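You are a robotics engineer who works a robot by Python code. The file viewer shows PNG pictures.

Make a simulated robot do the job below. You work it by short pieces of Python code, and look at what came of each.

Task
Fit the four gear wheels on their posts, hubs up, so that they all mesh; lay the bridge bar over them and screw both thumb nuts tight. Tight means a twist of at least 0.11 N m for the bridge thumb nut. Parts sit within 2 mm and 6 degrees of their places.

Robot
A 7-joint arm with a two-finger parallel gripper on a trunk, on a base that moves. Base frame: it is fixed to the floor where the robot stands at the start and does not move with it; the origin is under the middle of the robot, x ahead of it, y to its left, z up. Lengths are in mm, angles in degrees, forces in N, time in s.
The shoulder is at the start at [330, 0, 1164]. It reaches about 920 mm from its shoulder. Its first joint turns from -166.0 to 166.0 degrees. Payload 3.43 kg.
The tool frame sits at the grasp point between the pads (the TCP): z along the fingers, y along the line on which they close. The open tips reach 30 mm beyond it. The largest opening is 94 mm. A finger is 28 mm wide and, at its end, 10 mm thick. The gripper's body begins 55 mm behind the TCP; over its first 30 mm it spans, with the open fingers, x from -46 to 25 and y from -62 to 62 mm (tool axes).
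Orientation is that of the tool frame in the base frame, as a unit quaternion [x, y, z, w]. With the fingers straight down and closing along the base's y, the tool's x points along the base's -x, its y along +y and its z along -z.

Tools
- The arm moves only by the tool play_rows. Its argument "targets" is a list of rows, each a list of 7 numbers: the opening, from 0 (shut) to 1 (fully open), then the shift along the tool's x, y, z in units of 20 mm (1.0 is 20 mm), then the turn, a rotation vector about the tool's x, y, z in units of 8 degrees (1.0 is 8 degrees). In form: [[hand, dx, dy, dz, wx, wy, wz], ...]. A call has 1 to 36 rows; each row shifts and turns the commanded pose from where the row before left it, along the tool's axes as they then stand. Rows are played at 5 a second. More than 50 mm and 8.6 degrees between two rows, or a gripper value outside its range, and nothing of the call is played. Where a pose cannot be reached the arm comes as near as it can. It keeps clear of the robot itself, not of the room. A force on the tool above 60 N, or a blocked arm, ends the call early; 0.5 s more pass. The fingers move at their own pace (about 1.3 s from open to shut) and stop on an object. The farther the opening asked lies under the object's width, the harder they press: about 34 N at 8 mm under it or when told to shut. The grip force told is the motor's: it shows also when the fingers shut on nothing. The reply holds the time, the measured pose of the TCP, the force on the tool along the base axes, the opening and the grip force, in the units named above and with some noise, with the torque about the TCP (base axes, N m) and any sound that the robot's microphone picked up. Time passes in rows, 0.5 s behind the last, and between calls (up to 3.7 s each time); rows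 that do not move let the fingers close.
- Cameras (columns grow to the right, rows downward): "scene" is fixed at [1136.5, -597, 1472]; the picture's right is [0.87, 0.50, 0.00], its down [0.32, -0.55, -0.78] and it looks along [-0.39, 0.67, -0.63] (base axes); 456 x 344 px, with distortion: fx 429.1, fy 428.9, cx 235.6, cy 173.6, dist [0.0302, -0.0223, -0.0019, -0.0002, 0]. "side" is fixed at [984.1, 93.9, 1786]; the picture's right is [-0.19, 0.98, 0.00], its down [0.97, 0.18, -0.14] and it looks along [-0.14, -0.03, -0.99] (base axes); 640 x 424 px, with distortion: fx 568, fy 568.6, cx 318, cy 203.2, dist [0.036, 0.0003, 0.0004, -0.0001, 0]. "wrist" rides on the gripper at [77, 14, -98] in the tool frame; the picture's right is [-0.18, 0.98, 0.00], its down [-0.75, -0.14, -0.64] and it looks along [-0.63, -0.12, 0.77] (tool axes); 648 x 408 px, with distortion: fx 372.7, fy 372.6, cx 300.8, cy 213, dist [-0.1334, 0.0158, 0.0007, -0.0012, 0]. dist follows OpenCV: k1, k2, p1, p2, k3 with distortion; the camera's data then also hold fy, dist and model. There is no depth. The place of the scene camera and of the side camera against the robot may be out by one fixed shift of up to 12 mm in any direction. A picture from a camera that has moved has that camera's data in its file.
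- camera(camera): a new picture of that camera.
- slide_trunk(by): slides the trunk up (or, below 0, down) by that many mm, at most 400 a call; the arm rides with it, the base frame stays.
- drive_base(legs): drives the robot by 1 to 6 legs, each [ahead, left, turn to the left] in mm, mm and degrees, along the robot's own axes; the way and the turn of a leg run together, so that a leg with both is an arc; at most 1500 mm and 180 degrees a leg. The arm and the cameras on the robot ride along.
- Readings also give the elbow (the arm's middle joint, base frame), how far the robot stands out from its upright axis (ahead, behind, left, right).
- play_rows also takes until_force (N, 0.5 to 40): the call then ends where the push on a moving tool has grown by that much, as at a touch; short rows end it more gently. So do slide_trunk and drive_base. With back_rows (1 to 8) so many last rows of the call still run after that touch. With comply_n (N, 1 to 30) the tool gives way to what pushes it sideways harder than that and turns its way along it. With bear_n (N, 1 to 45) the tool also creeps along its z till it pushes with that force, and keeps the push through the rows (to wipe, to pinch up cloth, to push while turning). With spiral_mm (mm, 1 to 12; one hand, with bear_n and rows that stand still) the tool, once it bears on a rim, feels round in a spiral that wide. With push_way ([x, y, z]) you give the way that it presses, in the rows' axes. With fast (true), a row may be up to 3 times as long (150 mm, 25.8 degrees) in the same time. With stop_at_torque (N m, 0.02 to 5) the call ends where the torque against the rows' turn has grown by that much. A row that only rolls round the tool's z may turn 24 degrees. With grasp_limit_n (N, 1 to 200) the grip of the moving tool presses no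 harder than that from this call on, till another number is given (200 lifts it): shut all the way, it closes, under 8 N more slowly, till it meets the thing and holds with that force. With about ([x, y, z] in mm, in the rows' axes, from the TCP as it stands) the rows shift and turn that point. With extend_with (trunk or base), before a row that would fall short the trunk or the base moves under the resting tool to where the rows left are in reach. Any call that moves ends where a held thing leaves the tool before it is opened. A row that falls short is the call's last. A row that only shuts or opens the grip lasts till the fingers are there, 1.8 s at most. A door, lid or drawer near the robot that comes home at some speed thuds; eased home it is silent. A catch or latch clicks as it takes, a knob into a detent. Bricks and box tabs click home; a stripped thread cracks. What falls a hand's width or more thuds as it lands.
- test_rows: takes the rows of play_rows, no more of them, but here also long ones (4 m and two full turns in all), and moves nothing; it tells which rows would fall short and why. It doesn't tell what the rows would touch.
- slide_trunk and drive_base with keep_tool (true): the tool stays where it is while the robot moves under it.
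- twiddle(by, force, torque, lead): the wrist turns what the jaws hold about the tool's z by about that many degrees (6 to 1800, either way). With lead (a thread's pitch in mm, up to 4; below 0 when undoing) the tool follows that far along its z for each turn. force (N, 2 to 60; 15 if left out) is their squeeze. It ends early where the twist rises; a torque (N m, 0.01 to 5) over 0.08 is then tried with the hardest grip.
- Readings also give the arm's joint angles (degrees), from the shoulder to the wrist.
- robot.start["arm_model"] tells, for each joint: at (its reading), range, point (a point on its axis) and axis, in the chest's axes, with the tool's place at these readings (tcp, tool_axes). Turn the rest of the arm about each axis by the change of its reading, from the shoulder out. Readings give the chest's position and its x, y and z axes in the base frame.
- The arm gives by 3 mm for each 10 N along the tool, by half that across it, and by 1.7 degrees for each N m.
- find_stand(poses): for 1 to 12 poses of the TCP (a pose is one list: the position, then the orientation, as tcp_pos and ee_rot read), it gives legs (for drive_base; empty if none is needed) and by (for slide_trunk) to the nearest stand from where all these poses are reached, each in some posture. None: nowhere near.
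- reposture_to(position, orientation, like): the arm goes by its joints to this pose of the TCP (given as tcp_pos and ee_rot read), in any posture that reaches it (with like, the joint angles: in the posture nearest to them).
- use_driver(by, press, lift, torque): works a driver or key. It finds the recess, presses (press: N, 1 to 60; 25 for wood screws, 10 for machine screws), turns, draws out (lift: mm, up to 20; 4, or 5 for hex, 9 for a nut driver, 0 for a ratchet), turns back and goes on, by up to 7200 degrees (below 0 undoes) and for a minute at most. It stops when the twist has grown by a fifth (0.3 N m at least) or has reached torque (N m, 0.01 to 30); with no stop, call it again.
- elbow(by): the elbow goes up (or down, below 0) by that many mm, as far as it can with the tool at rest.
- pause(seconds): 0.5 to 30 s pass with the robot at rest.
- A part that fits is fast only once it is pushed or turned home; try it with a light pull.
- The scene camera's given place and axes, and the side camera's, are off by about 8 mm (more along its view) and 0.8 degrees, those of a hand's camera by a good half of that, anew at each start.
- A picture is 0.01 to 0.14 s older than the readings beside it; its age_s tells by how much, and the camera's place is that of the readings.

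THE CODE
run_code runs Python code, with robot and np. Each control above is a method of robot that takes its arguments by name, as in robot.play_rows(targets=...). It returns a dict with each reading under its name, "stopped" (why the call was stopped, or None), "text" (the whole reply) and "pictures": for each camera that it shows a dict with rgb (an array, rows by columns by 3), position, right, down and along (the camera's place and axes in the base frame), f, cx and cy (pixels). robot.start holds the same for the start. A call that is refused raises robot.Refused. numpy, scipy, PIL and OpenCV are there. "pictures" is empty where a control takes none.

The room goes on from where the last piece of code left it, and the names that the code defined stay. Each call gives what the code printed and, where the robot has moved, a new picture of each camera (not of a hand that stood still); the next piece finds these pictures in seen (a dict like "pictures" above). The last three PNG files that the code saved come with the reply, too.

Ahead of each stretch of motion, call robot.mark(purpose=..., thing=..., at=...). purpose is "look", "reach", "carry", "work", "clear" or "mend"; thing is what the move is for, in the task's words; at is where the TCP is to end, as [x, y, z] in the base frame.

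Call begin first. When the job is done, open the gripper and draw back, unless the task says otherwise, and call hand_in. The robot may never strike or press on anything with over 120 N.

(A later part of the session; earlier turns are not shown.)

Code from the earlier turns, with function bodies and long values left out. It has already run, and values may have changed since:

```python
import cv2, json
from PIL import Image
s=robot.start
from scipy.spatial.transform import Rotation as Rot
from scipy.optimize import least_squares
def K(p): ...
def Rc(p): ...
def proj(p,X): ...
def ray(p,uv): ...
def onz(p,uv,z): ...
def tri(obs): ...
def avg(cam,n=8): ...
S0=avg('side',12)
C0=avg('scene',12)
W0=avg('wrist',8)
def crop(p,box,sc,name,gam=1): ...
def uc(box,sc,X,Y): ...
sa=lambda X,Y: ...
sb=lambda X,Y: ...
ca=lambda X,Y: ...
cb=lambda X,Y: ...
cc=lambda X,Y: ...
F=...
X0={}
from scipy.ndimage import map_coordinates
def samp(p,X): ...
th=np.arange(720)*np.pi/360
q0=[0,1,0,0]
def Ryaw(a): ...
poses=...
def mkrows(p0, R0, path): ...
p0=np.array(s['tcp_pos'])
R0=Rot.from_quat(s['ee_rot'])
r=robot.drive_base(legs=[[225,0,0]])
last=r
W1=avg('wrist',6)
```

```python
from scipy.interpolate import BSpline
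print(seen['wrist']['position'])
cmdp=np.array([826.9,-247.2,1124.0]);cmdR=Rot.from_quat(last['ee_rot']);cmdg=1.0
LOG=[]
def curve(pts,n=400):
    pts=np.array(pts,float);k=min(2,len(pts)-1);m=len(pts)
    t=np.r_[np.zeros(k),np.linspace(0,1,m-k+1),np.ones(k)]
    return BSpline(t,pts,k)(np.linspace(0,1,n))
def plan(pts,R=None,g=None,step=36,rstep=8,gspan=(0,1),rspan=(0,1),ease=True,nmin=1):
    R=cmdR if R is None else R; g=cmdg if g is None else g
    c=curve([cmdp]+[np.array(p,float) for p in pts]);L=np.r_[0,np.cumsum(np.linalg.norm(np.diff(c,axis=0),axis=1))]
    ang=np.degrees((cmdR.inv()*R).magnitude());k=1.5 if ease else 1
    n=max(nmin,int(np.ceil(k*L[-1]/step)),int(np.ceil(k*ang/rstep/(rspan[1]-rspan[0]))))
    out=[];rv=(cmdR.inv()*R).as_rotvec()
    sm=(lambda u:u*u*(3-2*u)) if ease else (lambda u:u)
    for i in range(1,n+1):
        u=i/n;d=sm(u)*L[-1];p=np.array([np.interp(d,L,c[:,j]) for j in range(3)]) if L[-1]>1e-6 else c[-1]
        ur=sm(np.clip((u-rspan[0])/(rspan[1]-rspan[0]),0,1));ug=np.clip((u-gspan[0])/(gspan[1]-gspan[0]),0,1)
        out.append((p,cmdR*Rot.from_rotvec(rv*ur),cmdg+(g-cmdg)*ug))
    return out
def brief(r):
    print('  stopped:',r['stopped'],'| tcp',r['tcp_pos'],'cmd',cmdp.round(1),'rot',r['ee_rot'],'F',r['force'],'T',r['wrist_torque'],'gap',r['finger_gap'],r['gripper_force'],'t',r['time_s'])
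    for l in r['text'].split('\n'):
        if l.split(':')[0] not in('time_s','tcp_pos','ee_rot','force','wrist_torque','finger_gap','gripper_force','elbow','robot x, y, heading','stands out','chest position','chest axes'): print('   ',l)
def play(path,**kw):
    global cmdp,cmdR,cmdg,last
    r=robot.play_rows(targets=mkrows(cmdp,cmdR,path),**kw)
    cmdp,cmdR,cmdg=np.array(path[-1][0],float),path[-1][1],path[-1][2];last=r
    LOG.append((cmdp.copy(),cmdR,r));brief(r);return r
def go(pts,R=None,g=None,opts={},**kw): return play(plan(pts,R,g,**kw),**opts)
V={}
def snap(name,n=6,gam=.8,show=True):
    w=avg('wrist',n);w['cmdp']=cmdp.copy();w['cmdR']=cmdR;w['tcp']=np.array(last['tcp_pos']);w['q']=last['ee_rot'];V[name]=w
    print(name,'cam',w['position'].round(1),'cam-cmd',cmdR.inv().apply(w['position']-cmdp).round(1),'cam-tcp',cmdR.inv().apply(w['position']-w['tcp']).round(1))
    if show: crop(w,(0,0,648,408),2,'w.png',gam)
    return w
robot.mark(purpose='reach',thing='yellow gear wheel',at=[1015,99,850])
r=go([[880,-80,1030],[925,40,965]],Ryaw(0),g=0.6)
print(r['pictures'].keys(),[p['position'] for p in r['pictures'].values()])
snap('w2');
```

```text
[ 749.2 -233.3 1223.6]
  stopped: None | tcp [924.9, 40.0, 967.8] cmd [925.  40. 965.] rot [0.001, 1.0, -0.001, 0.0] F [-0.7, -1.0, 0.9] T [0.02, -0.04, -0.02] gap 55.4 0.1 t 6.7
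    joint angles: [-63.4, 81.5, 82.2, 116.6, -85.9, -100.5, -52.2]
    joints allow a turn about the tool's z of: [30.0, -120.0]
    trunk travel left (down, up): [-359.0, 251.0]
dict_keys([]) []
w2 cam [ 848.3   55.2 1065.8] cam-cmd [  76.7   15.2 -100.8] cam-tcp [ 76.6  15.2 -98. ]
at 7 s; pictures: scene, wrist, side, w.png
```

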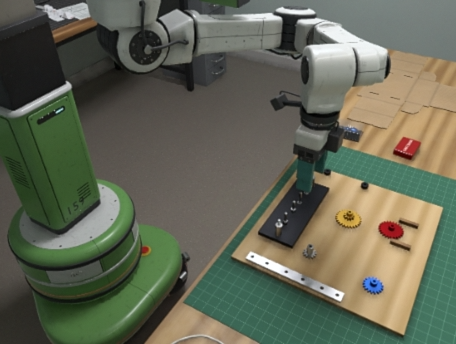

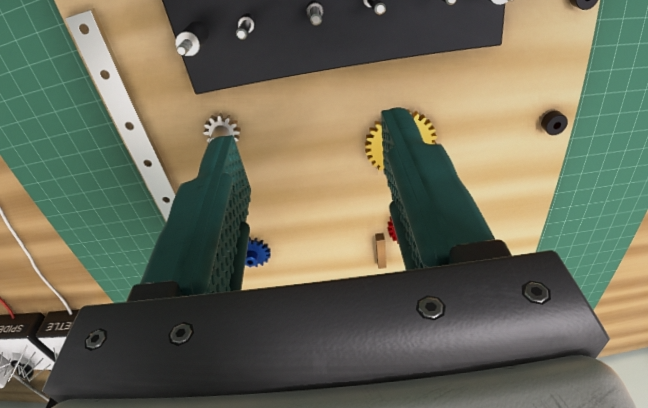

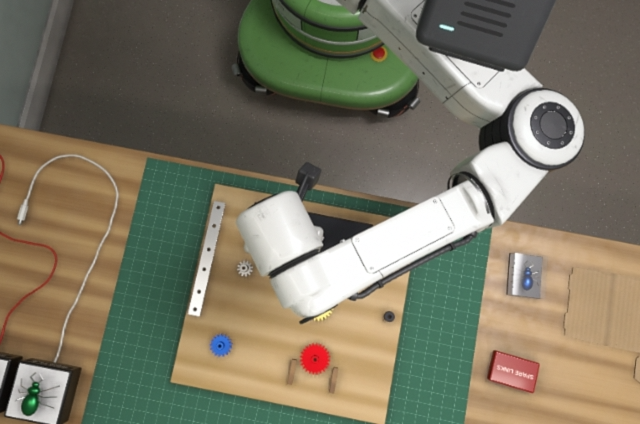

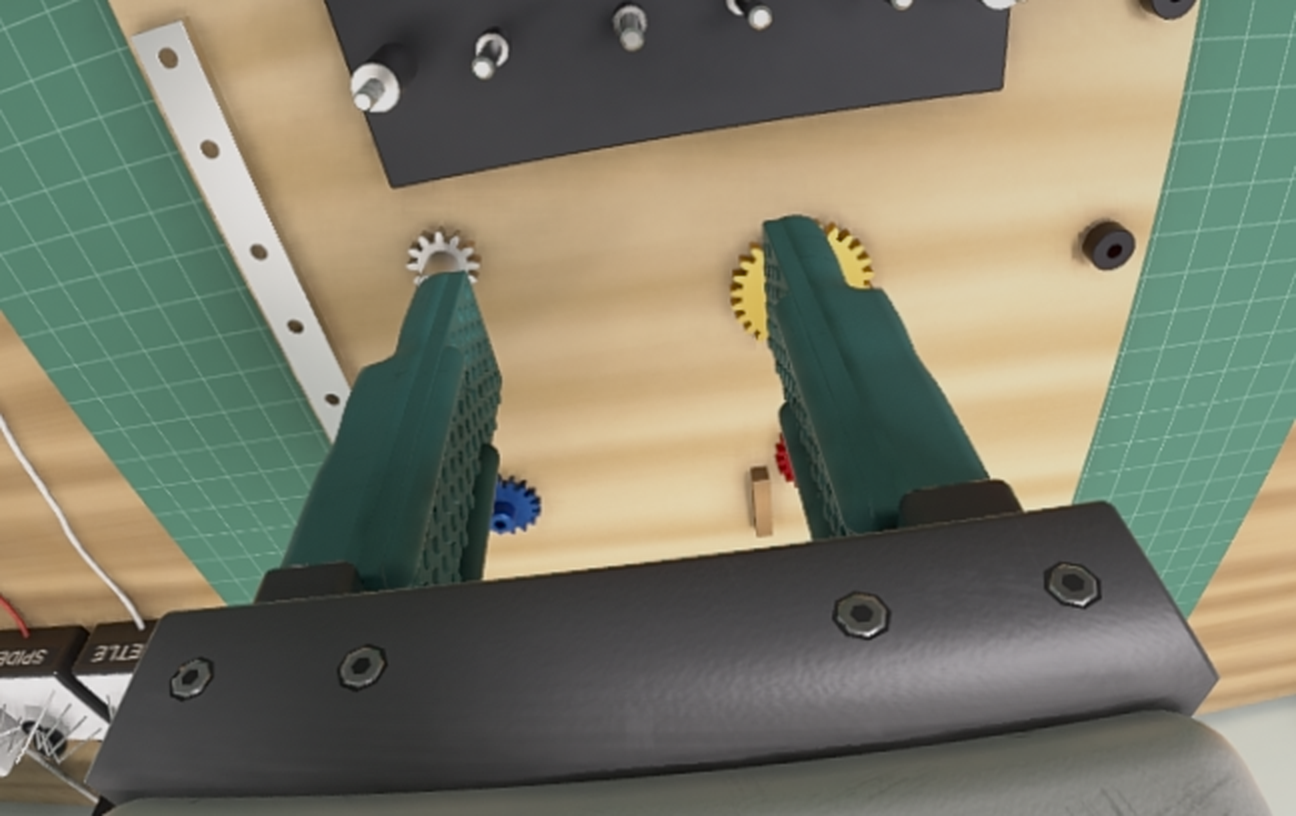

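```python
w2=lambda X,Y:uc((0,0),2,X,Y); w0=lambda X,Y:uc((410,130),5,X,Y)
V['w0']=W0;V['w1']=W1
OBS={'side':{k:v[0] for k,v in F.items() if 'blk' not in k},'scene':{k:v[1] for k,v in F.items() if 'blk' not in k}}
OBS['w0']={k:w0(*v) for k,v in dict(h0=(156,332),h1=(148,418),h2=(139,519),h3=(132,595),nut1=(1165,281),nut2=(1051,505),plate01=(1057,165),col3=(772,316),col4=(890,299)).items()}
OBS['w1']={k:w2(*v) for k,v in dict(h0=(896,72),h1=(894,131),white=(1010,228),yellow=(1198,256),red=(1172,358),plate00=(1012,20),plate10=(1002,164),board10=(855,468),pilA=(1054,110)).items()}
OBS['w2']={k:w2(*v) for k,v in dict(h0=(168,57),h1=(210,149),h2=(259,252),h3=(296,326),h4=(332,399),plate10=(393,187),plate11=(1003,88),nut2=(1114,250),blue=(500,524),pilA=(376,88),col1=(491,49),col2=(630,22)).items()}
Rct=Rc(V['w2'])@Ryaw(0).as_matrix()   # camera axes in tool frame (rows), approx
print(Rct.round(4), (Rc(W0)@Rot.from_quat(s['ee_rot']).as_matrix()).round(4))
def adj(p,dt,dr):
    # dt in base, dr rotvec (deg) in base
    q=dict(p);R=Rc(p)@Rot.from_rotvec(np.radians(dr)).as_matrix().T
    q['right'],q['down'],q['along']=R;q['position']=p['position']+dt;return q
def toolR(p): return Rc(p).T@Rct
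def BA(verbose=True,sp=.6,sr=.08):
    global XB,CAL,CAMS
    names=sorted({k for o in OBS.values() for k in o});wn=[k for k in OBS if k not in('side','scene')]
    def cams(x):
        c={'side':adj(S0,x[0:3],x[3:6]),'scene':adj(C0,x[6:9],x[9:12])}
        for i,k in enumerate(wn):
            T=toolR(V[k]);e=x[18+6*i:24+6*i];c[k]=adj(V[k],T@x[12:15]+e[:3],T@x[15:18]+e[3:])
        return c
    n0=18+6*len(wn)
    def res(x):
        c=cams(x);X=dict(zip(names,x[n0:].reshape(-1,3)));o=[]
        for k,ob in OBS.items():
            o.append(((proj(c[k],[X[n] for n in ob])-np.array(list(ob.values())))/(.3 if k in('side','scene') else .5)).ravel())
        o.append(x[:n0]/np.r_[[9]*3,[.6]*3,[9]*3,[.6]*3,[3]*3,[.35]*3,([sp]*3+[sr]*3)*len(wn)])
        return np.concatenate(o)
    x0=np.r_[np.zeros(n0),np.concatenate([X0[n] for n in names])]
    so=least_squares(res,x0,loss='soft_l1',f_scale=2);x=so.x;sd=np.sqrt(np.diag(np.linalg.inv(so.jac.T@so.jac)))
    XB=dict(zip(names,x[n0:].reshape(-1,3)));CAL=x[12:18];CAMS=cams(x)
    if verbose:
        for i,k in enumerate(['side','scene','wristcal']+wn): print(k,x[6*i:6*i+6].round(2),sd[6*i:6*i+6].round(2))
        for k,ob in OBS.items(): print(k,'rms',np.sqrt(np.mean((proj(CAMS[k],[XB[n] for n in ob])-np.array(list(ob.values())))**2)).round(2))
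        for i,n in enumerate(names): print(n,XB[n].round(1),sd[n0+3*i:n0+3*i+3].round(1))
BA()
def wc(p): T=toolR(p);return adj(p,T@CAL[:3],T@CAL[3:])
# finger tip corners in nominal camera
tc=dict(V['w2']);tc['position']=np.array([77,14,-98.]);tc['right'],tc['down'],tc['along']=Rct
for g in (94,55.4):
    print(g,(proj(tc,[[14,-g/2,30],[-14,-g/2,30],[14,g/2,30],[-14,g/2,30]])*2+.5).round(0), (proj(adj(tc,CAL[:3],CAL[3:]),[[14,-g/2,30],[-14,-g/2,30],[14,g/2,30],[-14,g/2,30]])*2+.5).round(0))
```

```text
[[-0.1854  0.9827  0.0027]
 [-0.7543 -0.1406 -0.6413]
 [-0.6298 -0.1209  0.7673]] [[-0.1858  0.9826  0.0011]
 [-0.754  -0.1419 -0.6414]
 [-0.63   -0.12    0.7672]]
side [-4.92  0.54  0.92  0.34  0.45  0.17] [5.73 5.66 3.49 0.34 0.33 0.17]
scene [-4.63  2.56  2.03  0.3   0.42  0.23] [4.32 3.6  4.29 0.24 0.29 0.18]
wristcal [-1.04 -0.35  0.32 -0.21 -0.23 -0.21] [2.85 2.78 2.77 0.19 0.21 0.15]
w0 [-0.21  0.25 -0.03  0.05  0.02  0.03] [0.58 0.58 0.57 0.07 0.07 0.07]
w1 [ 0.29 -0.09  0.14 -0.01 -0.04 -0.04] [0.55 0.54 0.57 0.07 0.07 0.07]
w2 [-0.04 -0.17 -0.12 -0.03  0.    0.02] [0.57 0.59 0.59 0.08 0.08 0.07]
side rms 0.1
scene rms 0.13
w0 rms 0.13
w1 rms 0.44
w2 rms 0.13
blue [1099.4  -40.5  824.8] [3.2 3.1 3.2]
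board00 [ 834.5 -109.6  808.8] [3.2 3.1 3.2]
board01 [834.5 248.8 810.3] [3.2 3.3 3.7]
board10 [1173.  -109.6  807.3] [3.3 3.2 3.4]
col1 [893.7  13.6 830.7] [3.1 3.  3.1]
col2 [893.6  55.1 831.9] [3.1 3.  3.2]
col3 [893.6  89.2 824.3] [3.1 3.1 3.2]
col4 [893.6 127.3 824.7] [3.1 3.1 3.2]
h0 [874.1 -94.5 815.3] [3.2 3.1 3. ]
h1 [906.9 -94.8 815. ] [3.2 3.1 3. ]
h2 [947.9 -94.8 815.3] [3.2 3.1 3. ]
h3 [982.1 -95.  814.8] [3.2 3.1 3.1]
h4 [1020.2  -95.3  814.9] [3.2 3.1 3.1]
h5 [1050.   -95.3  814.8] [3.2 3.1 3.2]
nut1 [905.9 230.8 821.6] [3.2 3.2 3.4]
nut2 [1000.1  226.4  821.4] [3.2 3.2 3.3]
pilA [893.8 -18.8 847.4] [3.1 3.  3. ]
pilB [893.4 156.9 848.8] [3.1 3.1 3.3]
plate00 [853.8 -33.3 817.8] [3.2 3.1 3.1]
plate01 [854.4 172.1 821.6] [3.1 3.2 3.3]
plate10 [932.5 -33.3 821.1] [3.1 3.1 3.1]
plate11 [932.7 172.9 821.5] [3.1 3.1 3.3]
red [1091.1  117.4  825.7] [3.2 3.1 3.3]
white [967.9 -27.8 832.9] [3.1 3.1 3.1]
yellow [1002.7  104.8  834.3] [3.1 3.1 3.2]
94 [[360. 296.]
 [408. 404.]
 [843. 214.]
 [842. 339.]] [[355. 289.]
 [403. 399.]
 [841. 207.]
 [840. 333.]]
55.4 [[453. 278.]
 [492. 391.]
 [739. 230.]
 [750. 353.]] [[448. 272.]
 [488. 386.]
 [737. 223.]
 [747. 347.]]
at 7 s; pictures: none, as the robot has not moved
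```

```python
r=go([[985,98,935],[1000,101,892]],Ryaw(0),g=0.36)
snap('w3');
crop(V['w3'],(200,30,410,230),6,'a.png',.8);
```

```text
stopped: None | tcp [1000.1, 98.5, 893.8] cmd [1000.  101.  892.] rot [0.0, 1.0, 0.0, 0.002] F [-0.7, -0.7, -0.3] T [-0.03, -0.02, 0.0] gap 33.9 0.1 t 8.3
    joint angles: [-63.6, 77.5, 87.9, 99.0, -77.8, -93.8, -34.6]
    joints allow a turn about the tool's z of: [120.0, -140.0]
    trunk travel left (down, up): [-359.0, 251.0]
w3 cam [924.  114.6 990.6] cam-cmd [ 76.   13.6 -98.6] cam-tcp [ 76.1  16.1 -96.8]
at 8 s; pictures: scene, wrist, side, w.png, a.png
```

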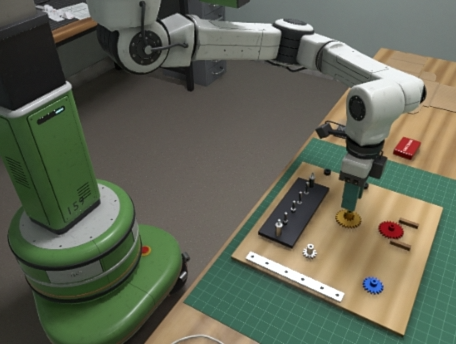

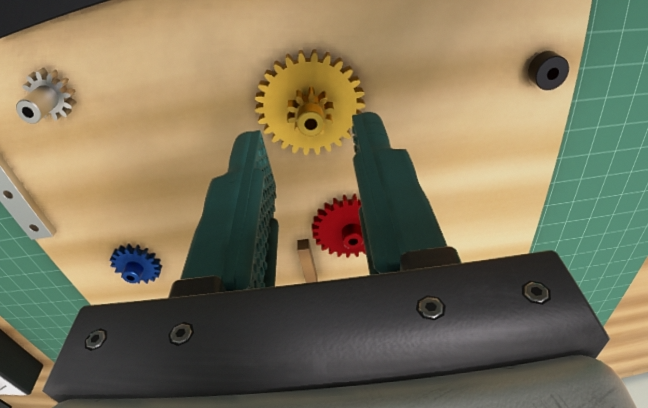

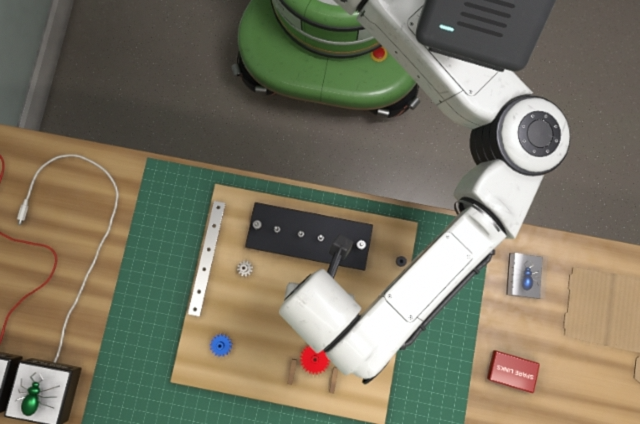

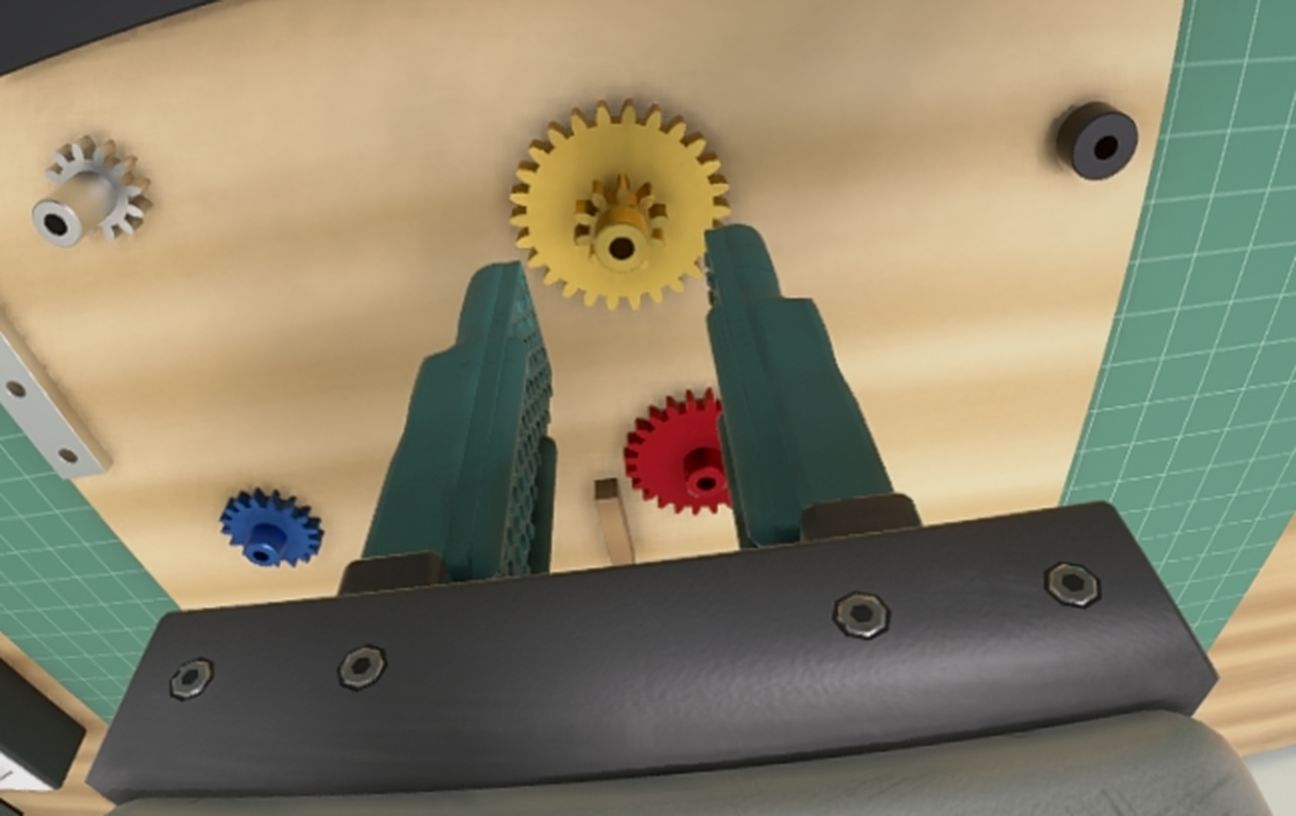

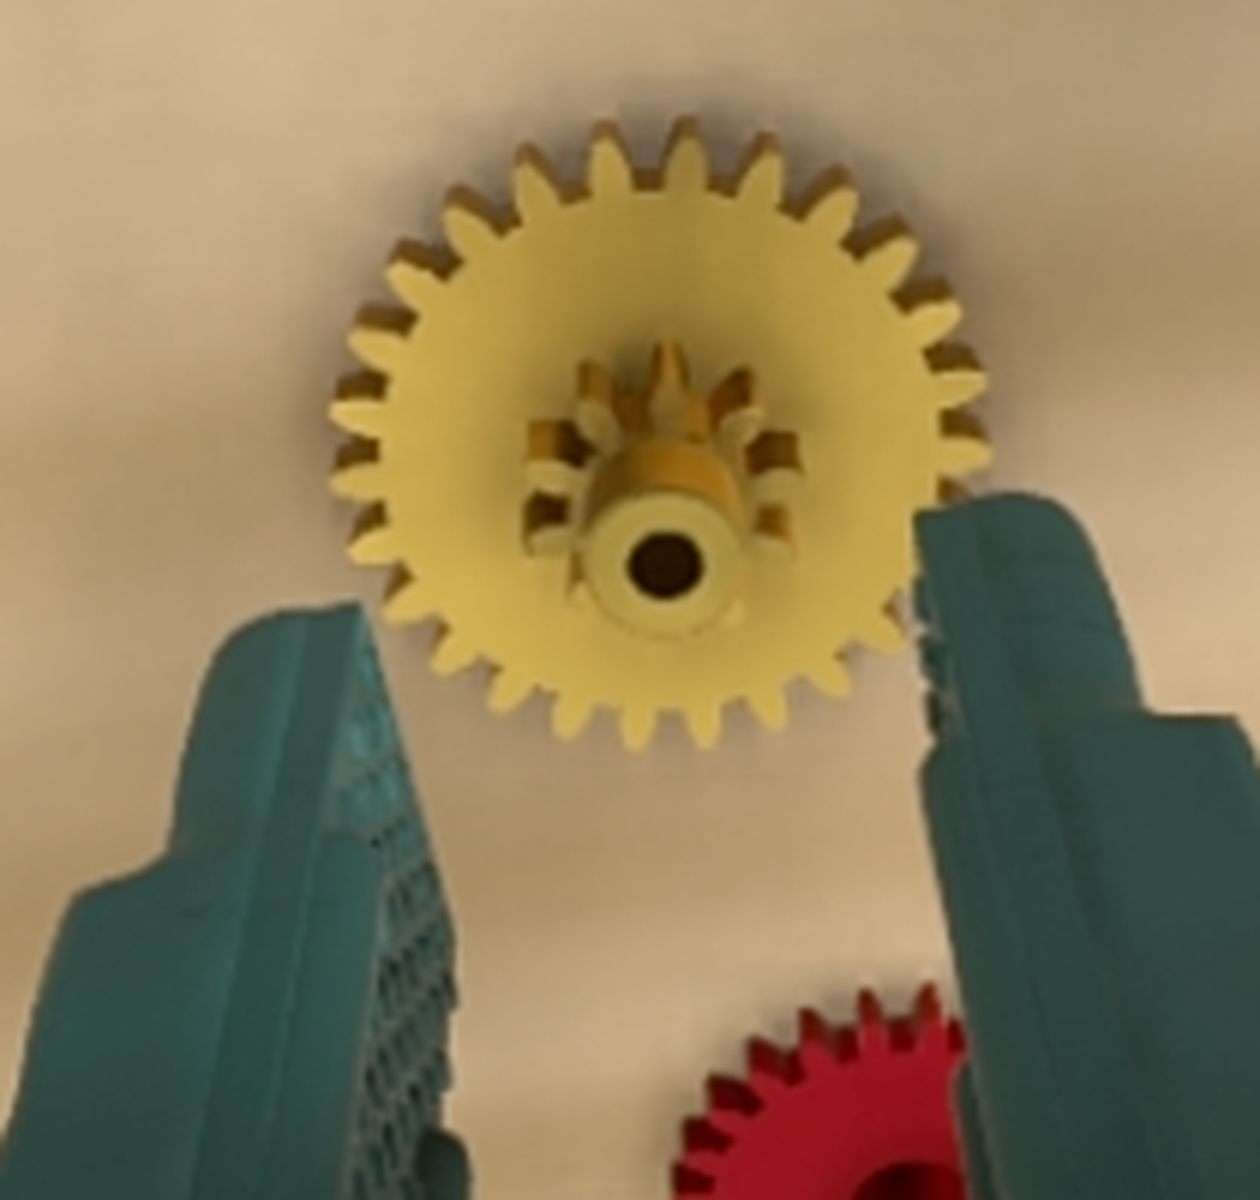

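```python
from scipy import ndimage as ndi
def blob(p,uv,r=8,dark=True):
    a=p['f32'].max(2);sc=6
    xs=uv[0]+np.arange(-r*sc,r*sc+1)/sc;ys=uv[1]+np.arange(-r*sc,r*sc+1)/sc
    XX,YY=np.meshgrid(xs,ys);g=map_coordinates(a,[YY,XX],order=1,mode='nearest')
    if not dark:g=-g
    c=g[r*sc-3:r*sc+4,r*sc-3:r*sc+4].min();ring=np.median(g[np.abs(np.hypot(XX-uv[0],YY-uv[1])-r*.9)<.5])
    l,_=ndi.label(g<(c+ring)/2);m=l==l[r*sc,r*sc]
    return np.array([XX[m].mean(),YY[m].mean()])
w=V['w3'];o={}
for k,(uv,rr) in dict(yellow=((621,248),10),white=((56,224),9),nut2=((1106,147),10),red=((706,484),7),blue=((261,555),6),h4=((15,389),6),h5=((67,456),7)).items():
    o[k]=blob(w,w2(*uv),rr);print(k,o[k].round(1),w2(*uv))
OBS['w3']=o
ims=[]
for k,box in (('w1',(165,130,225,210)),('w1',(410,90,470,170)),('w2',(205,125,265,205)),('w2',(365,100,425,180)),('w3',(235,120,295,200)),('w3',(330,105,390,185))):
    ims.append(np.array(crop(V[k],box,7,'t.jpg',.7)))
Image.fromarray(np.vstack([np.hstack(ims[0::2]),np.hstack(ims[1::2])])).save('a.png')
```

```text
yellow [310.4 123.7] [310.25 123.75]
white [ 27.3 111.9] [ 27.75 111.75]
nut2 [552.5  73.4] [552.75  73.25]
red [352.8 241.4] [352.75 241.75]
blue [129.9 277.7] [130.25 277.25]
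h4 [  7.8 194.2] [  7.25 194.25]
h5 [ 33.7 227.5] [ 33.25 227.75]
at 8 s; pictures: a.png
```

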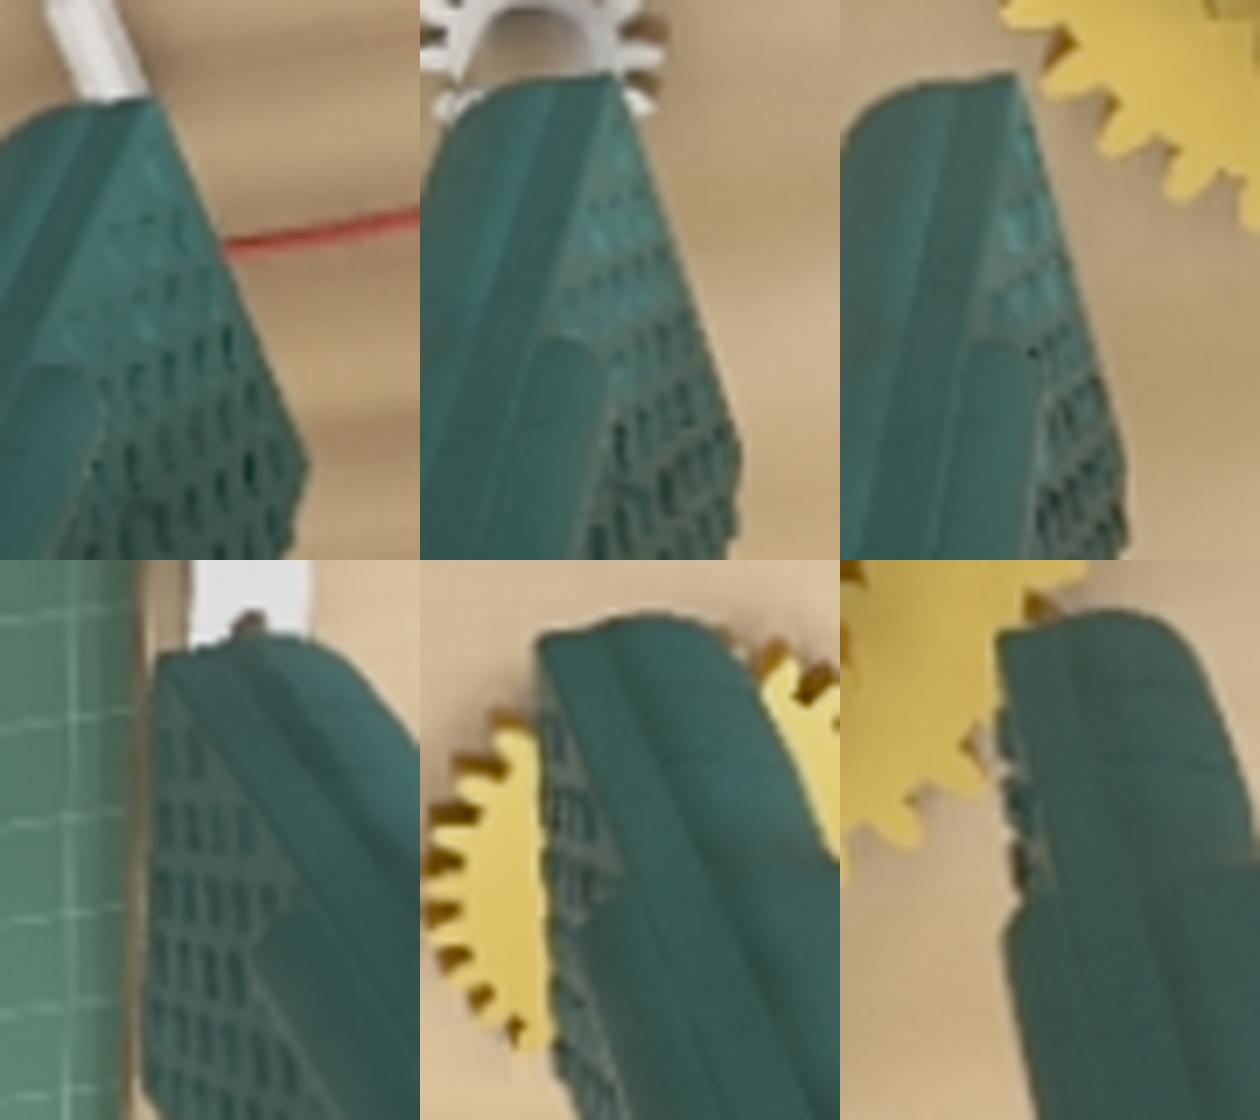

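```python
FC=[(94,1,-1,uc((165,130),7,155,95)),(94,-1,-1,uc((165,130),7,310,462)),(94,1,1,uc((410,90),7,157,95)),(94,-1,1,uc((410,90),7,140,525)),
(55.4,1,-1,uc((205,125),7,193,72)),(55.4,-1,-1,uc((205,125),7,323,450)),(55.4,1,1,uc((365,100),7,117,76)),
(33.9,1,-1,uc((235,120),7,178,71)),(33.9,-1,-1,uc((235,120),7,290,462)),(33.9,1,1,uc((330,105),7,156,74))]
Rct=np.mean([Rc(V[k])@Ryaw(0).as_matrix() for k in('w0','w2','w3')],0);u_,_,v_=np.linalg.svd(Rct);Rct=u_@v_
for k in V: print(k,np.degrees(Rot.from_matrix(toolR(V[k])@Ryaw(0).as_matrix().T).as_rotvec()).round(2))
tc['right'],tc['down'],tc['along']=Rct
LEVEL=[['board00','board01','board10'],['h%d'%i for i in range(6)],['nut1','nut2'],['red','blue'],['white','yellow'],['pilA','pilB'],['col1','col2'],['col3','col4']]
def BA(verbose=True,sp=.7,sr=.1):
    global XB,CAL,CAMS,FP,TC
    names=sorted({k for o in OBS.values() for k in o});wn=[k for k in OBS if k not in('side','scene')]
    def cams(x):
        c={'side':adj(S0,x[0:3],x[3:6]),'scene':adj(C0,x[6:9],x[9:12])}
        for i,k in enumerate(wn):
            T=toolR(V[k]);e=x[18+6*i:24+6*i];c[k]=adj(V[k],T@x[12:15]+e[:3],T@x[15:18]+e[3:])
        return c
    n1=18+6*len(wn);n0=n1+3
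    def res(x):
        c=cams(x);X=dict(zip(names,x[n0:].reshape(-1,3)));o=[]
        t=adj(tc,x[12:15],x[15:18]);f=x[n1:n0]
        o.append(((proj(t,[[a*(13.5+f[0]),b*(g/2+f[1]),29.7+f[2]] for g,a,b,_ in FC])-np.array([u for *_,u in FC]))/.5).ravel())
        for k,ob in OBS.items():
            o.append(((proj(c[k],[X[n] for n in ob])-np.array(list(ob.values())))/(.25 if k in('side','scene') else .4)).ravel())
        for L in LEVEL:
            z=np.array([X[n][2] for n in L]);o.append((z-z.mean())/.1)
        o.append(x[:n0]/np.r_[[9]*3,[.6]*3,[9]*3,[.6]*3,[3]*3,[.35]*3,([sp]*3+[sr]*3)*len(wn),1,.5,.5])
        return np.concatenate(o)
    x0=np.r_[np.zeros(n0),np.concatenate([XB.get(n,X0.get(n)) for n in names])]
    so=least_squares(res,x0);so=least_squares(res,so.x,loss='soft_l1',f_scale=1.5);x=so.x;sd=np.sqrt(np.diag(np.linalg.inv(so.jac.T@so.jac)))
    XB=dict(zip(names,x[n0:].reshape(-1,3)));CAL=x[12:18];CAMS=cams(x);FP=x[n1:n0];TC=adj(tc,CAL[:3],CAL[3:])
    if verbose:
        print('fing',FP.round(2),(so.fun[:20]*.5).round(1))
        for i,k in enumerate(['side','scene','wristcal']+wn): print(k,x[6*i:6*i+6].round(2),sd[6*i:6*i+6].round(2))
        for k,ob in OBS.items(): print(k,'rms',np.sqrt(np.mean((proj(CAMS[k],[XB[n] for n in ob])-np.array(list(ob.values())))**2)).round(2))
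        for i,n in enumerate(names): print(n,XB[n].round(1),sd[n0+3*i:n0+3*i+3].round(1))
OBS['w1'].pop('plate00',None)
BA()
```

```text
w2 [-0.07  0.12 -0.07]
w0 [0.02 0.1  0.02]
w1 [0.12 0.14 0.11]
w3 [ 0.05 -0.22  0.05]
fing [-0.03  0.68  0.04] [-0.2 -0.2 -0.1  0.2  0.   0.1  0.5 -1.1  0.9 -0.3  0.4  0.5 -0.8  0.2
 -0.   0.2 -0.5  0.1 -0.  -0.2]
side [-7.33  0.33  3.04  0.08  0.27  0.28] [4.85 4.81 2.18 0.29 0.29 0.12]
scene [-4.63  0.2   7.04  0.02  0.23  0.33] [2.63 1.79 2.5  0.13 0.15 0.13]
wristcal [ 0.11 -4.09 -0.52  0.06 -0.45 -0.32] [0.5  0.29 0.83 0.1  0.13 0.1 ]
w0 [-0.24  0.11 -0.09  0.04  0.03  0.02] [0.67 0.64 0.65 0.08 0.08 0.07]
w1 [ 0.4   0.09  0.5   0.   -0.07 -0.05] [0.64 0.6  0.74 0.08 0.09 0.08]
w2 [ 0.46 -0.15 -0.75 -0.03 -0.03  0.04] [0.56 0.54 0.58 0.08 0.09 0.07]
w3 [-0.55 -0.05  0.19  0.02  0.04 -0.03] [0.64 0.58 0.59 0.08 0.09 0.07]
side rms 0.09
scene rms 0.13
w0 rms 0.11
w1 rms 0.48
w2 rms 0.14
w3 rms 0.08
blue [1100.5  -45.1  826. ] [1.  0.7 1.2]
board00 [ 835.3 -114.9  809. ] [0.9 0.7 1.3]
board01 [834.5 244.3 809. ] [1.  1.1 1.3]
board10 [1174.4 -114.3  809. ] [1.2 0.9 1.3]
col1 [894.2   8.7 831.2] [0.8 0.6 1.3]
col2 [894.1  50.4 831.2] [0.8 0.6 1.3]
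col3 [894.   84.5 824.1] [0.8 0.7 1.2]
col4 [894.  122.8 824.1] [0.8 0.8 1.2]
h0 [874.9 -99.6 815.9] [0.8 0.6 1.1]
h1 [907.6 -99.9 815.8] [0.8 0.6 1.1]
h2 [948.9 -99.9 815.9] [0.8 0.6 1.1]
h3 [983.1 -99.9 815.9] [0.9 0.6 1.1]
h4 [1021.3 -100.2  815.9] [0.9 0.7 1.1]
h5 [1051.1 -100.2  815.9] [1.  0.7 1.1]
nut1 [906.1 226.4 820.7] [0.9 0.9 1.3]
nut2 [1000.6  222.2  820.7] [1.  0.9 1.3]
pilA [894.3 -23.6 847.8] [0.7 0.5 1.2]
pilB [893.6 152.5 847.8] [0.9 0.8 1.2]
plate00 [855.  -38.8 818.6] [0.9 0.7 1.4]
plate01 [854.6 167.5 820.8] [0.9 0.9 1.4]
plate10 [933.2 -38.3 821.5] [0.8 0.6 1.3]
plate11 [933.  168.5 820.9] [0.9 0.8 1.4]
red [1091.9  113.2  826. ] [1.1 0.7 1.2]
white [968.7 -32.5 833.7] [0.8 0.6 1.1]
yellow [1003.3  100.7  833.8] [0.9 0.6 1.1]
at 8 s; pictures: none, as the robot has not moved
```

```python
def gear2d(n,dr=0,dw=0):
    rp=n*1.0;prof=[(rp-1.9,1.55),(rp-1,1.55),(rp,1.35),(rp+.8,1.05),(rp+1.5,.75)]
    P=[];N=[]
    for i in range(n):
        a=2*np.pi*i/n;c,s_=np.cos(a),np.sin(a);M=np.array([[c,-s_],[s_,c]])
        for j,(r_,h) in enumerate(prof):
            for sg in(-1,1):
                sl=[0,.1,.3,.4,.45][j];P.append(M@[r_+dr,sg*(h+dw)]);N.append(M@(np.array([sl,sg])/np.hypot(sl,1)))
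        P.append(M@[rp+2+dr,0]);N.append(M@[1,0])
        b=a+np.pi/n;P.append((rp-2.5+dr)*np.array([np.cos(b),np.sin(b)]));N.append([np.cos(b),np.sin(b)])
    return np.array(P),np.array(N)
def circ2d(r,n=36,a0=0,a1=360):
    a=np.radians(np.linspace(a0,a1,n,endpoint=False));N=np.c_[np.cos(a),np.sin(a)];return r*N,N
def place(PN,c,ph=0,z=0,R=None):
    P,N=PN;M=Rot.from_euler('z',ph,degrees=True)
    if R is not None:M=R*M
    return M.apply(np.c_[P,np.full(len(P),z)])+c,M.apply(np.c_[N,np.zeros(len(N))])
def cat(*L): return np.vstack([l[0] for l in L]),np.vstack([l[1] for l in L])
def fingmask(p):
    a=cv2.GaussianBlur(p['f32'],(0,0),.8);m=(a[...,1]>a[...,0]*1.15+2)&(a[...,2]>a[...,0]*1.02)&(a[...,2]<a[...,1]*1.15)
    m=ndi.binary_opening(m,iterations=2);m=ndi.binary_closing(m,iterations=2)
    yy,xx=np.mgrid[:408,:648];m|=yy>305-(xx-80)*.118
    return ndi.binary_dilation(m,iterations=3)
def edges(p,P,N,rng,mask=None,sig=None):
    uv=proj(p,P);T=np.cross(N,[0,0,1.]) if N.shape[1]==3 else N[:,3:]
    t=proj(p,P+.05*T)-uv;t/=np.linalg.norm(t,axis=1)[:,None]+1e-12;n=np.c_[-t[:,1],t[:,0]]
    ss=np.arange(-rng-.5,rng+.51,.1);Q=uv[:,None]+n[:,None]*ss[None,:,None]
    if 'sp' not in p: p['sp']=[ndi.spline_filter(cv2.GaussianBlur(p['f32'][...,c],(0,0),.5)) for c in range(3)]
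    v=np.stack([map_coordinates(p['sp'][c],[Q[...,1],Q[...,0]],order=3,prefilter=False,mode='nearest') for c in range(3)],-1)
    g=np.linalg.norm(v[:,10:]-v[:,:-10],axis=2);s2=ss[5:-5];i=np.argmax(g*np.exp(-.5*(s2/(rng*1.6))**2),1);gm=g[np.arange(len(g)),i]
    H,W=p['rgb'].shape[:2];ok=(i>0)&(i<len(s2)-1)&(gm>6)&(uv[:,0]>2)&(uv[:,0]<W-3)&(uv[:,1]>2)&(uv[:,1]<H-3)
    if mask is not None: ok&=~mask[np.clip(uv[:,1].round().astype(int),0,H-1),np.clip(uv[:,0].round().astype(int),0,W-1)]
    return uv+n*s2[i][:,None],n,ok,gm
def efit(p,model,x0,sd0,mask=None,rngs=(3,2.5,2,1.5,1.2,1.2),pr=True):
    x0=np.array(x0,float);x=x0.copy();sd0=np.array(sd0,float)
    for rng in rngs:
        P,N=model(x);e,n,ok,gm=edges(p,P,N,rng,mask);wt=np.sqrt(np.clip(gm/30,0,1))[ok]
        f=lambda y:np.r_[((proj(p,model(y)[0])-e)*n).sum(1)[ok]*wt/.35,(y-x0)/sd0]
        so=least_squares(f,x,loss='soft_l1',x_scale=np.minimum(sd0,1));x=so.x
    if pr: print('  fit',x.round(2),'sd',np.sqrt(np.diag(np.linalg.pinv(so.jac.T@so.jac))).round(2),'n',ok.sum(),'/',len(ok),'rms',(np.sqrt(np.mean(so.fun[:ok.sum()]**2))*.35).round(2))
    return x
def over(p,Ps,box,sc,name,gam=.8):
    im=np.array(crop(p,box,sc,'t.jpg',gam));cols=[(255,0,255),(0,255,255),(0,255,0),(255,255,255),(255,128,0)]
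    for i,P in enumerate(Ps):
        for u in (proj(p,P)-box[:2]+.5)*sc-.5:
            if abs(u).max()<5000: cv2.circle(im,(int(round(u[0])),int(round(u[1]))),1,cols[i%5],-1)
    Image.fromarray(im).save(name)
def hull(p,P,dil=2):
    m=np.zeros(p['rgb'].shape[:2],np.uint8);cv2.fillConvexPoly(m,cv2.convexHull(proj(p,P).round().astype(np.int32)),1);return ndi.binary_dilation(m,iterations=dil)
def cyl(c,r,z0,z1): return np.vstack([place(circ2d(r),c,z=z)[0] for z in(z0,z1)])
def phase0(p,c,n,mask=None):
    best=[]
    for ph in np.arange(0,360/n,360/n/24):
        P,N=place(gear2d(n),c,ph);a=samp(p,P-.35*N);b=samp(p,P+.35*N);uv=proj(p,P).round().astype(int)
        H,W=p['rgb'].shape[:2];ok=(uv[:,0]>0)&(uv[:,0]<W)&(uv[:,1]>0)&(uv[:,1]<H)
        if mask is not None: ok&=~mask[uv[:,1].clip(0,H-1),uv[:,0].clip(0,W-1)]
        best.append((np.linalg.norm(a-b,axis=1)[ok].mean()-.7*np.linalg.norm(a[ok].std(0)),ph))
    return max(best)[1]
p=CAMS['w3'];fm=fingmask(p);c=XB['yellow'].copy()
m1=fm|hull(p,cyl(c,6.5,-10,0))
ph1=phase0(p,c-[0,0,18],26,m1);ph2=phase0(p,c-[0,0,10],10,m1);print(ph1,ph2)
mw=lambda x:place(gear2d(26,x[4],x[5]),x[:3],x[3]);xw=efit(p,mw,[*c[:2],c[2]-18,ph1,0,0],[.01,1,5,9,1,1],m1)
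mp=lambda x:place(gear2d(10,x[4],x[5]),x[:3],x[3]);xp=efit(p,mp,[*c[:2],c[2]-10,ph2,0,0],[.01,1,5,9,1,1],m1)
mh=lambda x:cat(place(circ2d(x[3]),x[:3]),place(circ2d(x[4]),x[:3]));xh=efit(p,mh,[*c,3,6],[1,1,.01,1,1],fm)
over(p,[mw(xw)[0],mp(xp)[0],mh(xh)[0]],(245,40,375,165),9,'a.png')
```

```text
13.26923076923077 24.0
  fit [ 1.00328e+03  1.00620e+02  8.15860e+02  1.34500e+01 -8.00000e-02
  8.00000e-02] sd [0.01 0.02 0.05 0.03 0.03 0.02] n 290 / 312 rms 0.18
  fit [ 1.00328e+03  1.00630e+02  8.24750e+02  2.33200e+01 -1.30000e-01
 -4.00000e-02] sd [0.01 0.06 0.09 0.24 0.09 0.04] n 67 / 120 rms 0.31
  fit [1003.34  100.58  833.75    2.96    6.18] sd [0.04 0.04 0.01 0.03 0.05] n 69 / 72 rms 0.25
at 8 s; pictures: a.png
```

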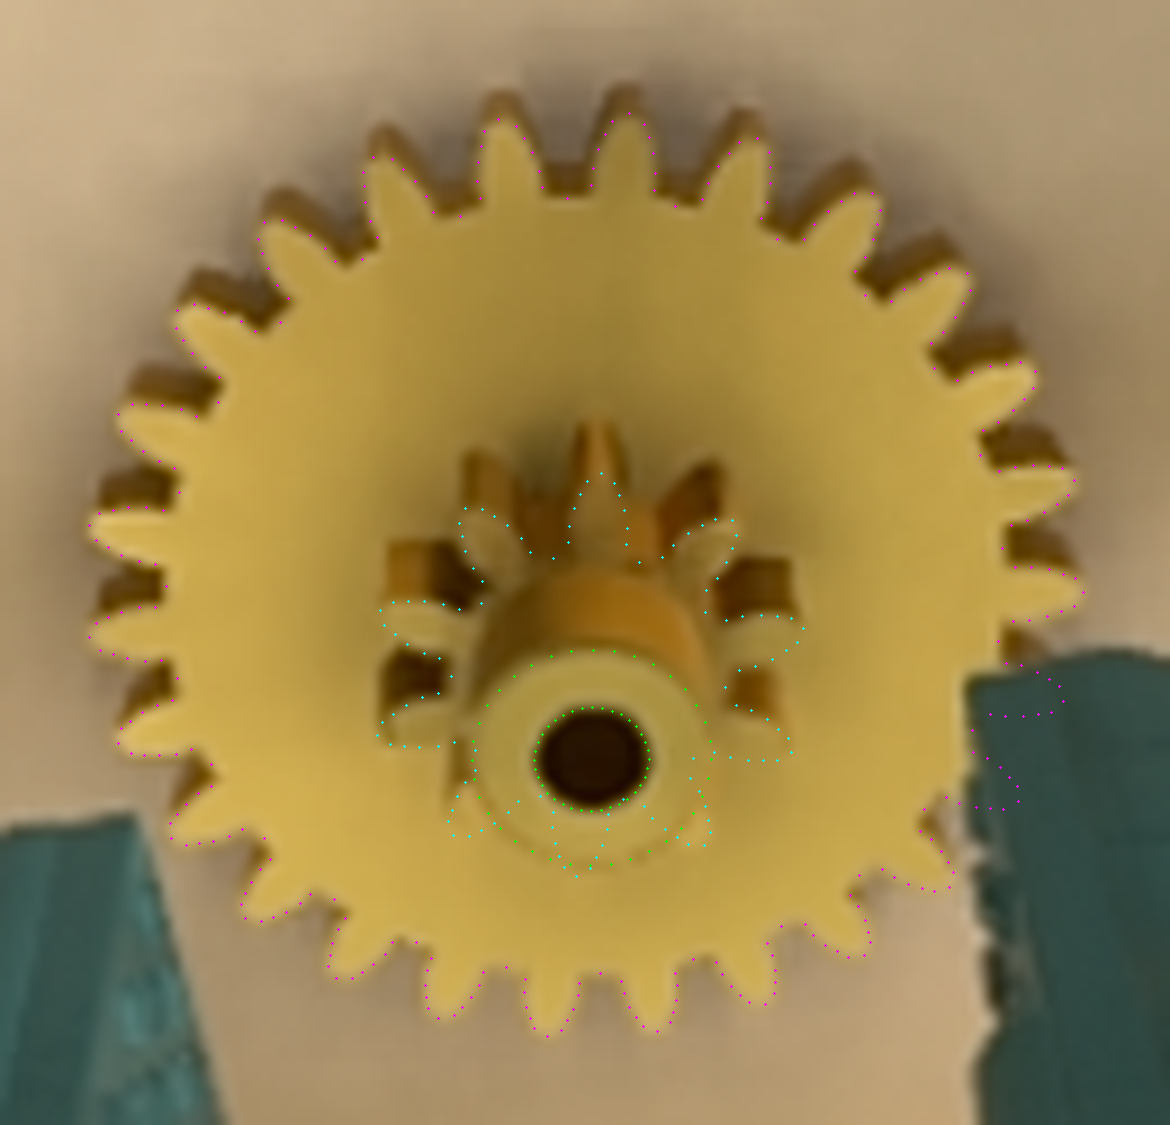

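```python
np.set_printoptions(suppress=True,linewidth=160)
def tcp_of(p):
    T=Rc(p).T@Rc(TC);return p['position']-T@TC['position'],Rot.from_matrix(T)
t,T=tcp_of(CAMS['w3']);print(t,np.degrees((T*Ryaw(0).inv()).as_rotvec()));off=t-cmdp
r=go([np.array([1003.3,100.6,875])-off,np.array([1003.3,100.6,856.0])-off],g=.25,step=16)
r=play([(cmdp,cmdR,0.0)])
snap('w4');
```

```text
[1000.75765662  100.68656224  893.01859563] [ 0.06762217 -0.17716363  0.01866498]
  stopped: None | tcp [1003.5, 100.0, 856.7] cmd [1002.5  100.9  855. ] rot [0.0, 1.0, -0.001, 0.002] F [0.7, 0.2, 0.4] T [0.06, -0.03, 0.0] gap 23.3 0.4 t 9.4
    joint angles: [-63.5, 74.3, 90.2, 97.0, -74.4, -91.4, -33.1]
    joints allow a turn about the tool's z of: [160.0, -150.0]
    trunk travel left (down, up): [-359.0, 251.0]
  stopped: None | tcp [1003.7, 100.4, 857.0] cmd [1002.5  100.9  855. ] rot [0.0, 1.0, -0.001, 0.002] F [0.5, 0.3, 2.1] T [0.07, 0.02, -0.01] gap 12.3 34.3 t 10.2
    mean force: [-0.09, 0.37, 0.92]
    joint angles: [-63.6, 74.3, 90.2, 96.9, -74.4, -91.4, -33.1]
    joints allow a turn about the tool's z of: [160.0, -150.0]
    trunk travel left (down, up): [-359.0, 251.0]
w4 cam [927.  115.4 955.3] cam-cmd [  75.5   14.5 -100.3] cam-tcp [ 76.7  15.  -98.3]
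at 10 s; pictures: scene, wrist, side, w.png
```

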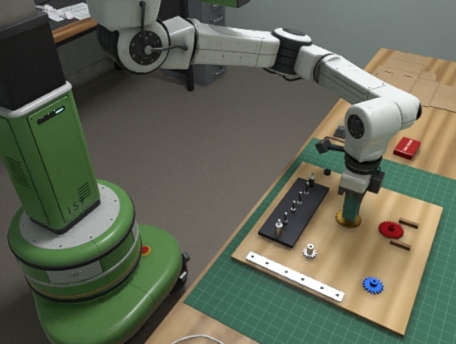

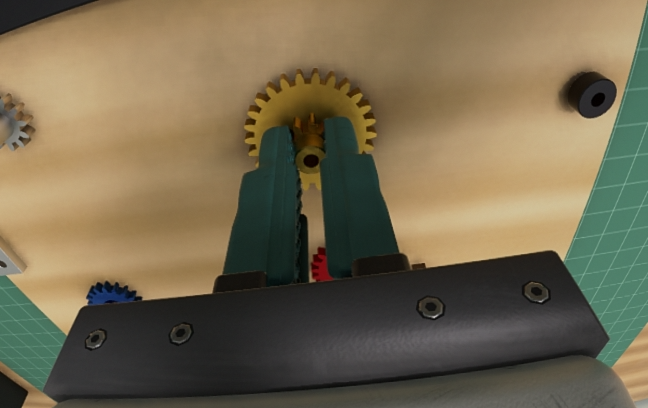

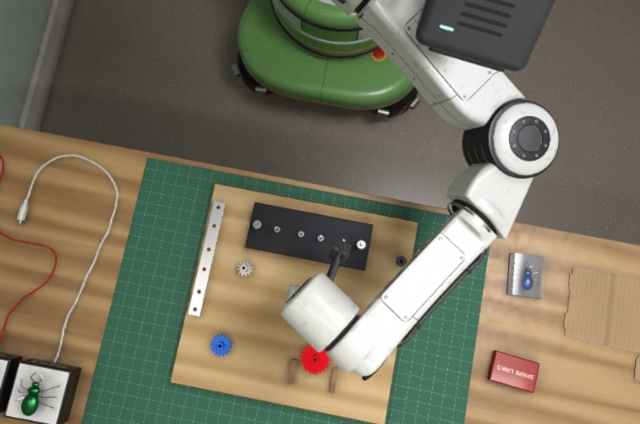

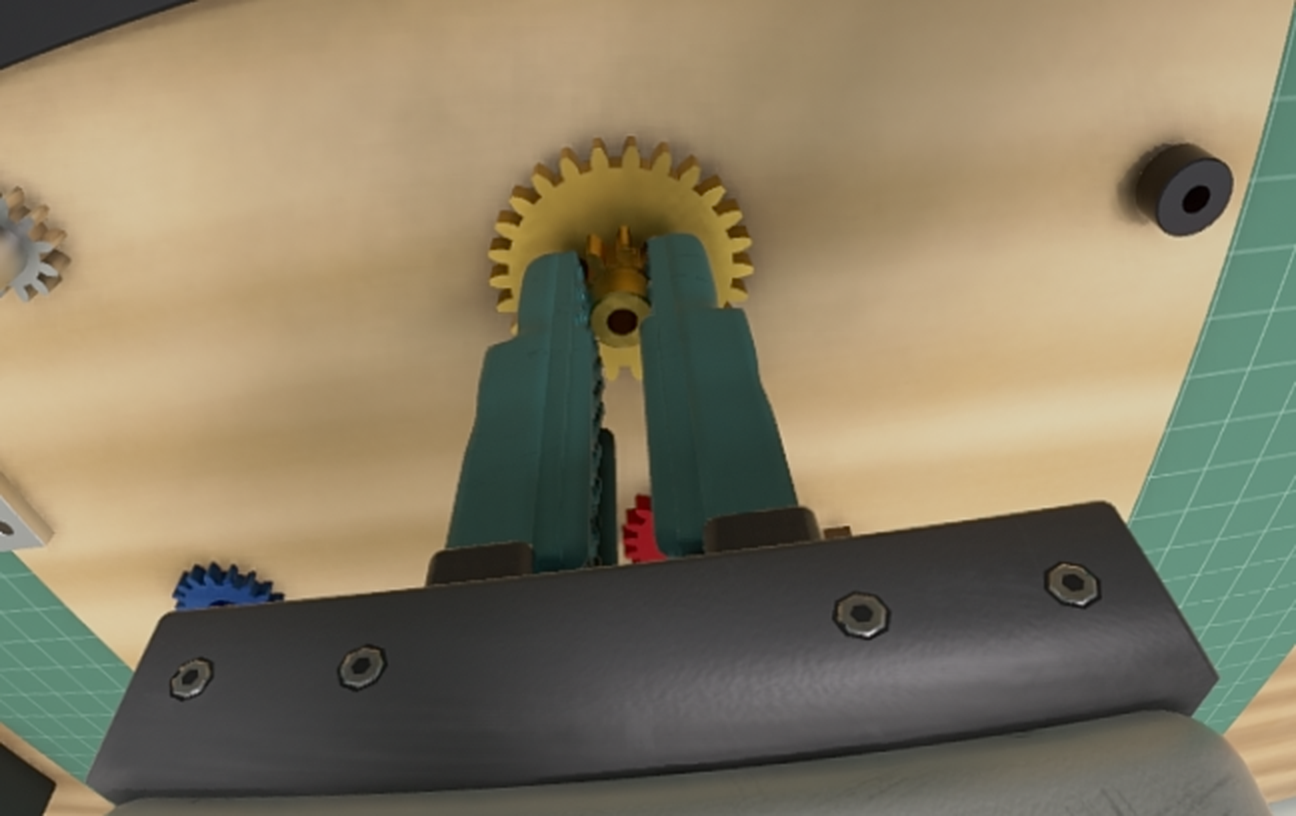

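```python
M0=Ryaw(0).as_matrix()
def hc(p):
    q=dict(p);q['position']=M0@TC['position'];q['right'],q['down'],q['along']=Rc(TC)@M0.T;return q
def tilt(a,b): return Rot.from_rotvec(np.radians([a,b,0]))
GE={'yellow':dict(n=26,h=18.0,H=24.0),'white':dict(n=12,h=18.0,H=24.0),'red':dict(n=24,h=10.0,H=16.0),'blue':dict(n=17,h=10.0,H=16.0)}
def gmodel(name):
    g=GE[name];G=gear2d(g['n'],-.05,.06)
    # x: hub top centre, phase, tilt
    return lambda x:cat(place(G,x[:3],x[3],-g['h'],tilt(*x[4:6])),place(circ2d(2.98),x[:3],0,0,tilt(*x[4:6])))
def gfit(p,name,c,sd=(3,3,3),st=2,ph=None,mask=None,show='a.png',rngs=(4,3,2.5,2,1.5,1.2,1.2)):
    g=GE[name];c=np.array(c,float);m=fingmask(p)|(hull(p,cyl(c,6.5,-g['h'],0),1)&~hull(p,cyl(c,4.6,0,0),1))
    if mask is not None:m|=mask
    if ph is None: ph=phase0(p,c-[0,0,g['h']],g['n'],m)
    md=gmodel(name);x=efit(p,md,[*c,ph,0,0],[*sd,9,st,st],m,rngs)
    if show:
        uv=proj(p,md(x)[0]);lo=(uv.min(0)-12).astype(int);hi=(uv.max(0)+12).astype(int);over(p,[md(x)[0]],(*lo,*hi),int(min(10,900/(hi-lo).max())),show)
    return x
xh=gfit(hc(V['w4']),'yellow',[0,0,-22.5],ph=13.4)
xh=gfit(hc(V['w4']),'yellow',xh[:3],ph=13.4,st=.1)
for i,(a,b,c) in enumerate([((484,68),(1118,107),(324,479)),((631,39),(1188,101),(398,374)),((759,17),(1241,97),(457,292))]):
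    print(tri([(CAMS['w2'],w2(*a)),(CAMS['w1'],w2(*b)),(CAMS['scene'],cb(*c))]))
print(tri([(CAMS['w2'],w2(363,102)),(CAMS['scene'],cb(264,542))]))
crop(V['w2'],(160,0,400,70),5,'b.png',.8);
```

```text
fit [ -0.97  -0.15 -22.34  13.7    0.04   0.2 ] sd [0.08 0.03 0.14 0.06 0.11 0.12] n 243 / 348 rms 0.17
  fit [ -1.    -0.14 -22.33  13.69   0.02   0.08] sd [0.08 0.03 0.14 0.05 0.07 0.09] n 243 / 348 rms 0.17
(array([894.09199394,   9.29102056, 852.95314611]), [array([-0.2, -0.4]), array([0.1, 0.1]), array([0.1, 0. ])])
(array([893.93074725,  50.10906312, 853.56490821]), [array([ 0.2, -0.3]), array([-0.2,  0.2]), array([-0.1, -0. ])])
(array([893.98836241,  84.33882664, 853.04763757]), [array([ 0.1, -0. ]), array([0.3, 0.2]), array([-0.1,  0.1])])
(array([894.28762652, -23.74862142, 861.29792688]), [array([-0.2, -0.2]), array([0.1, 0. ])])
at 10 s; pictures: a.png, b.png
```

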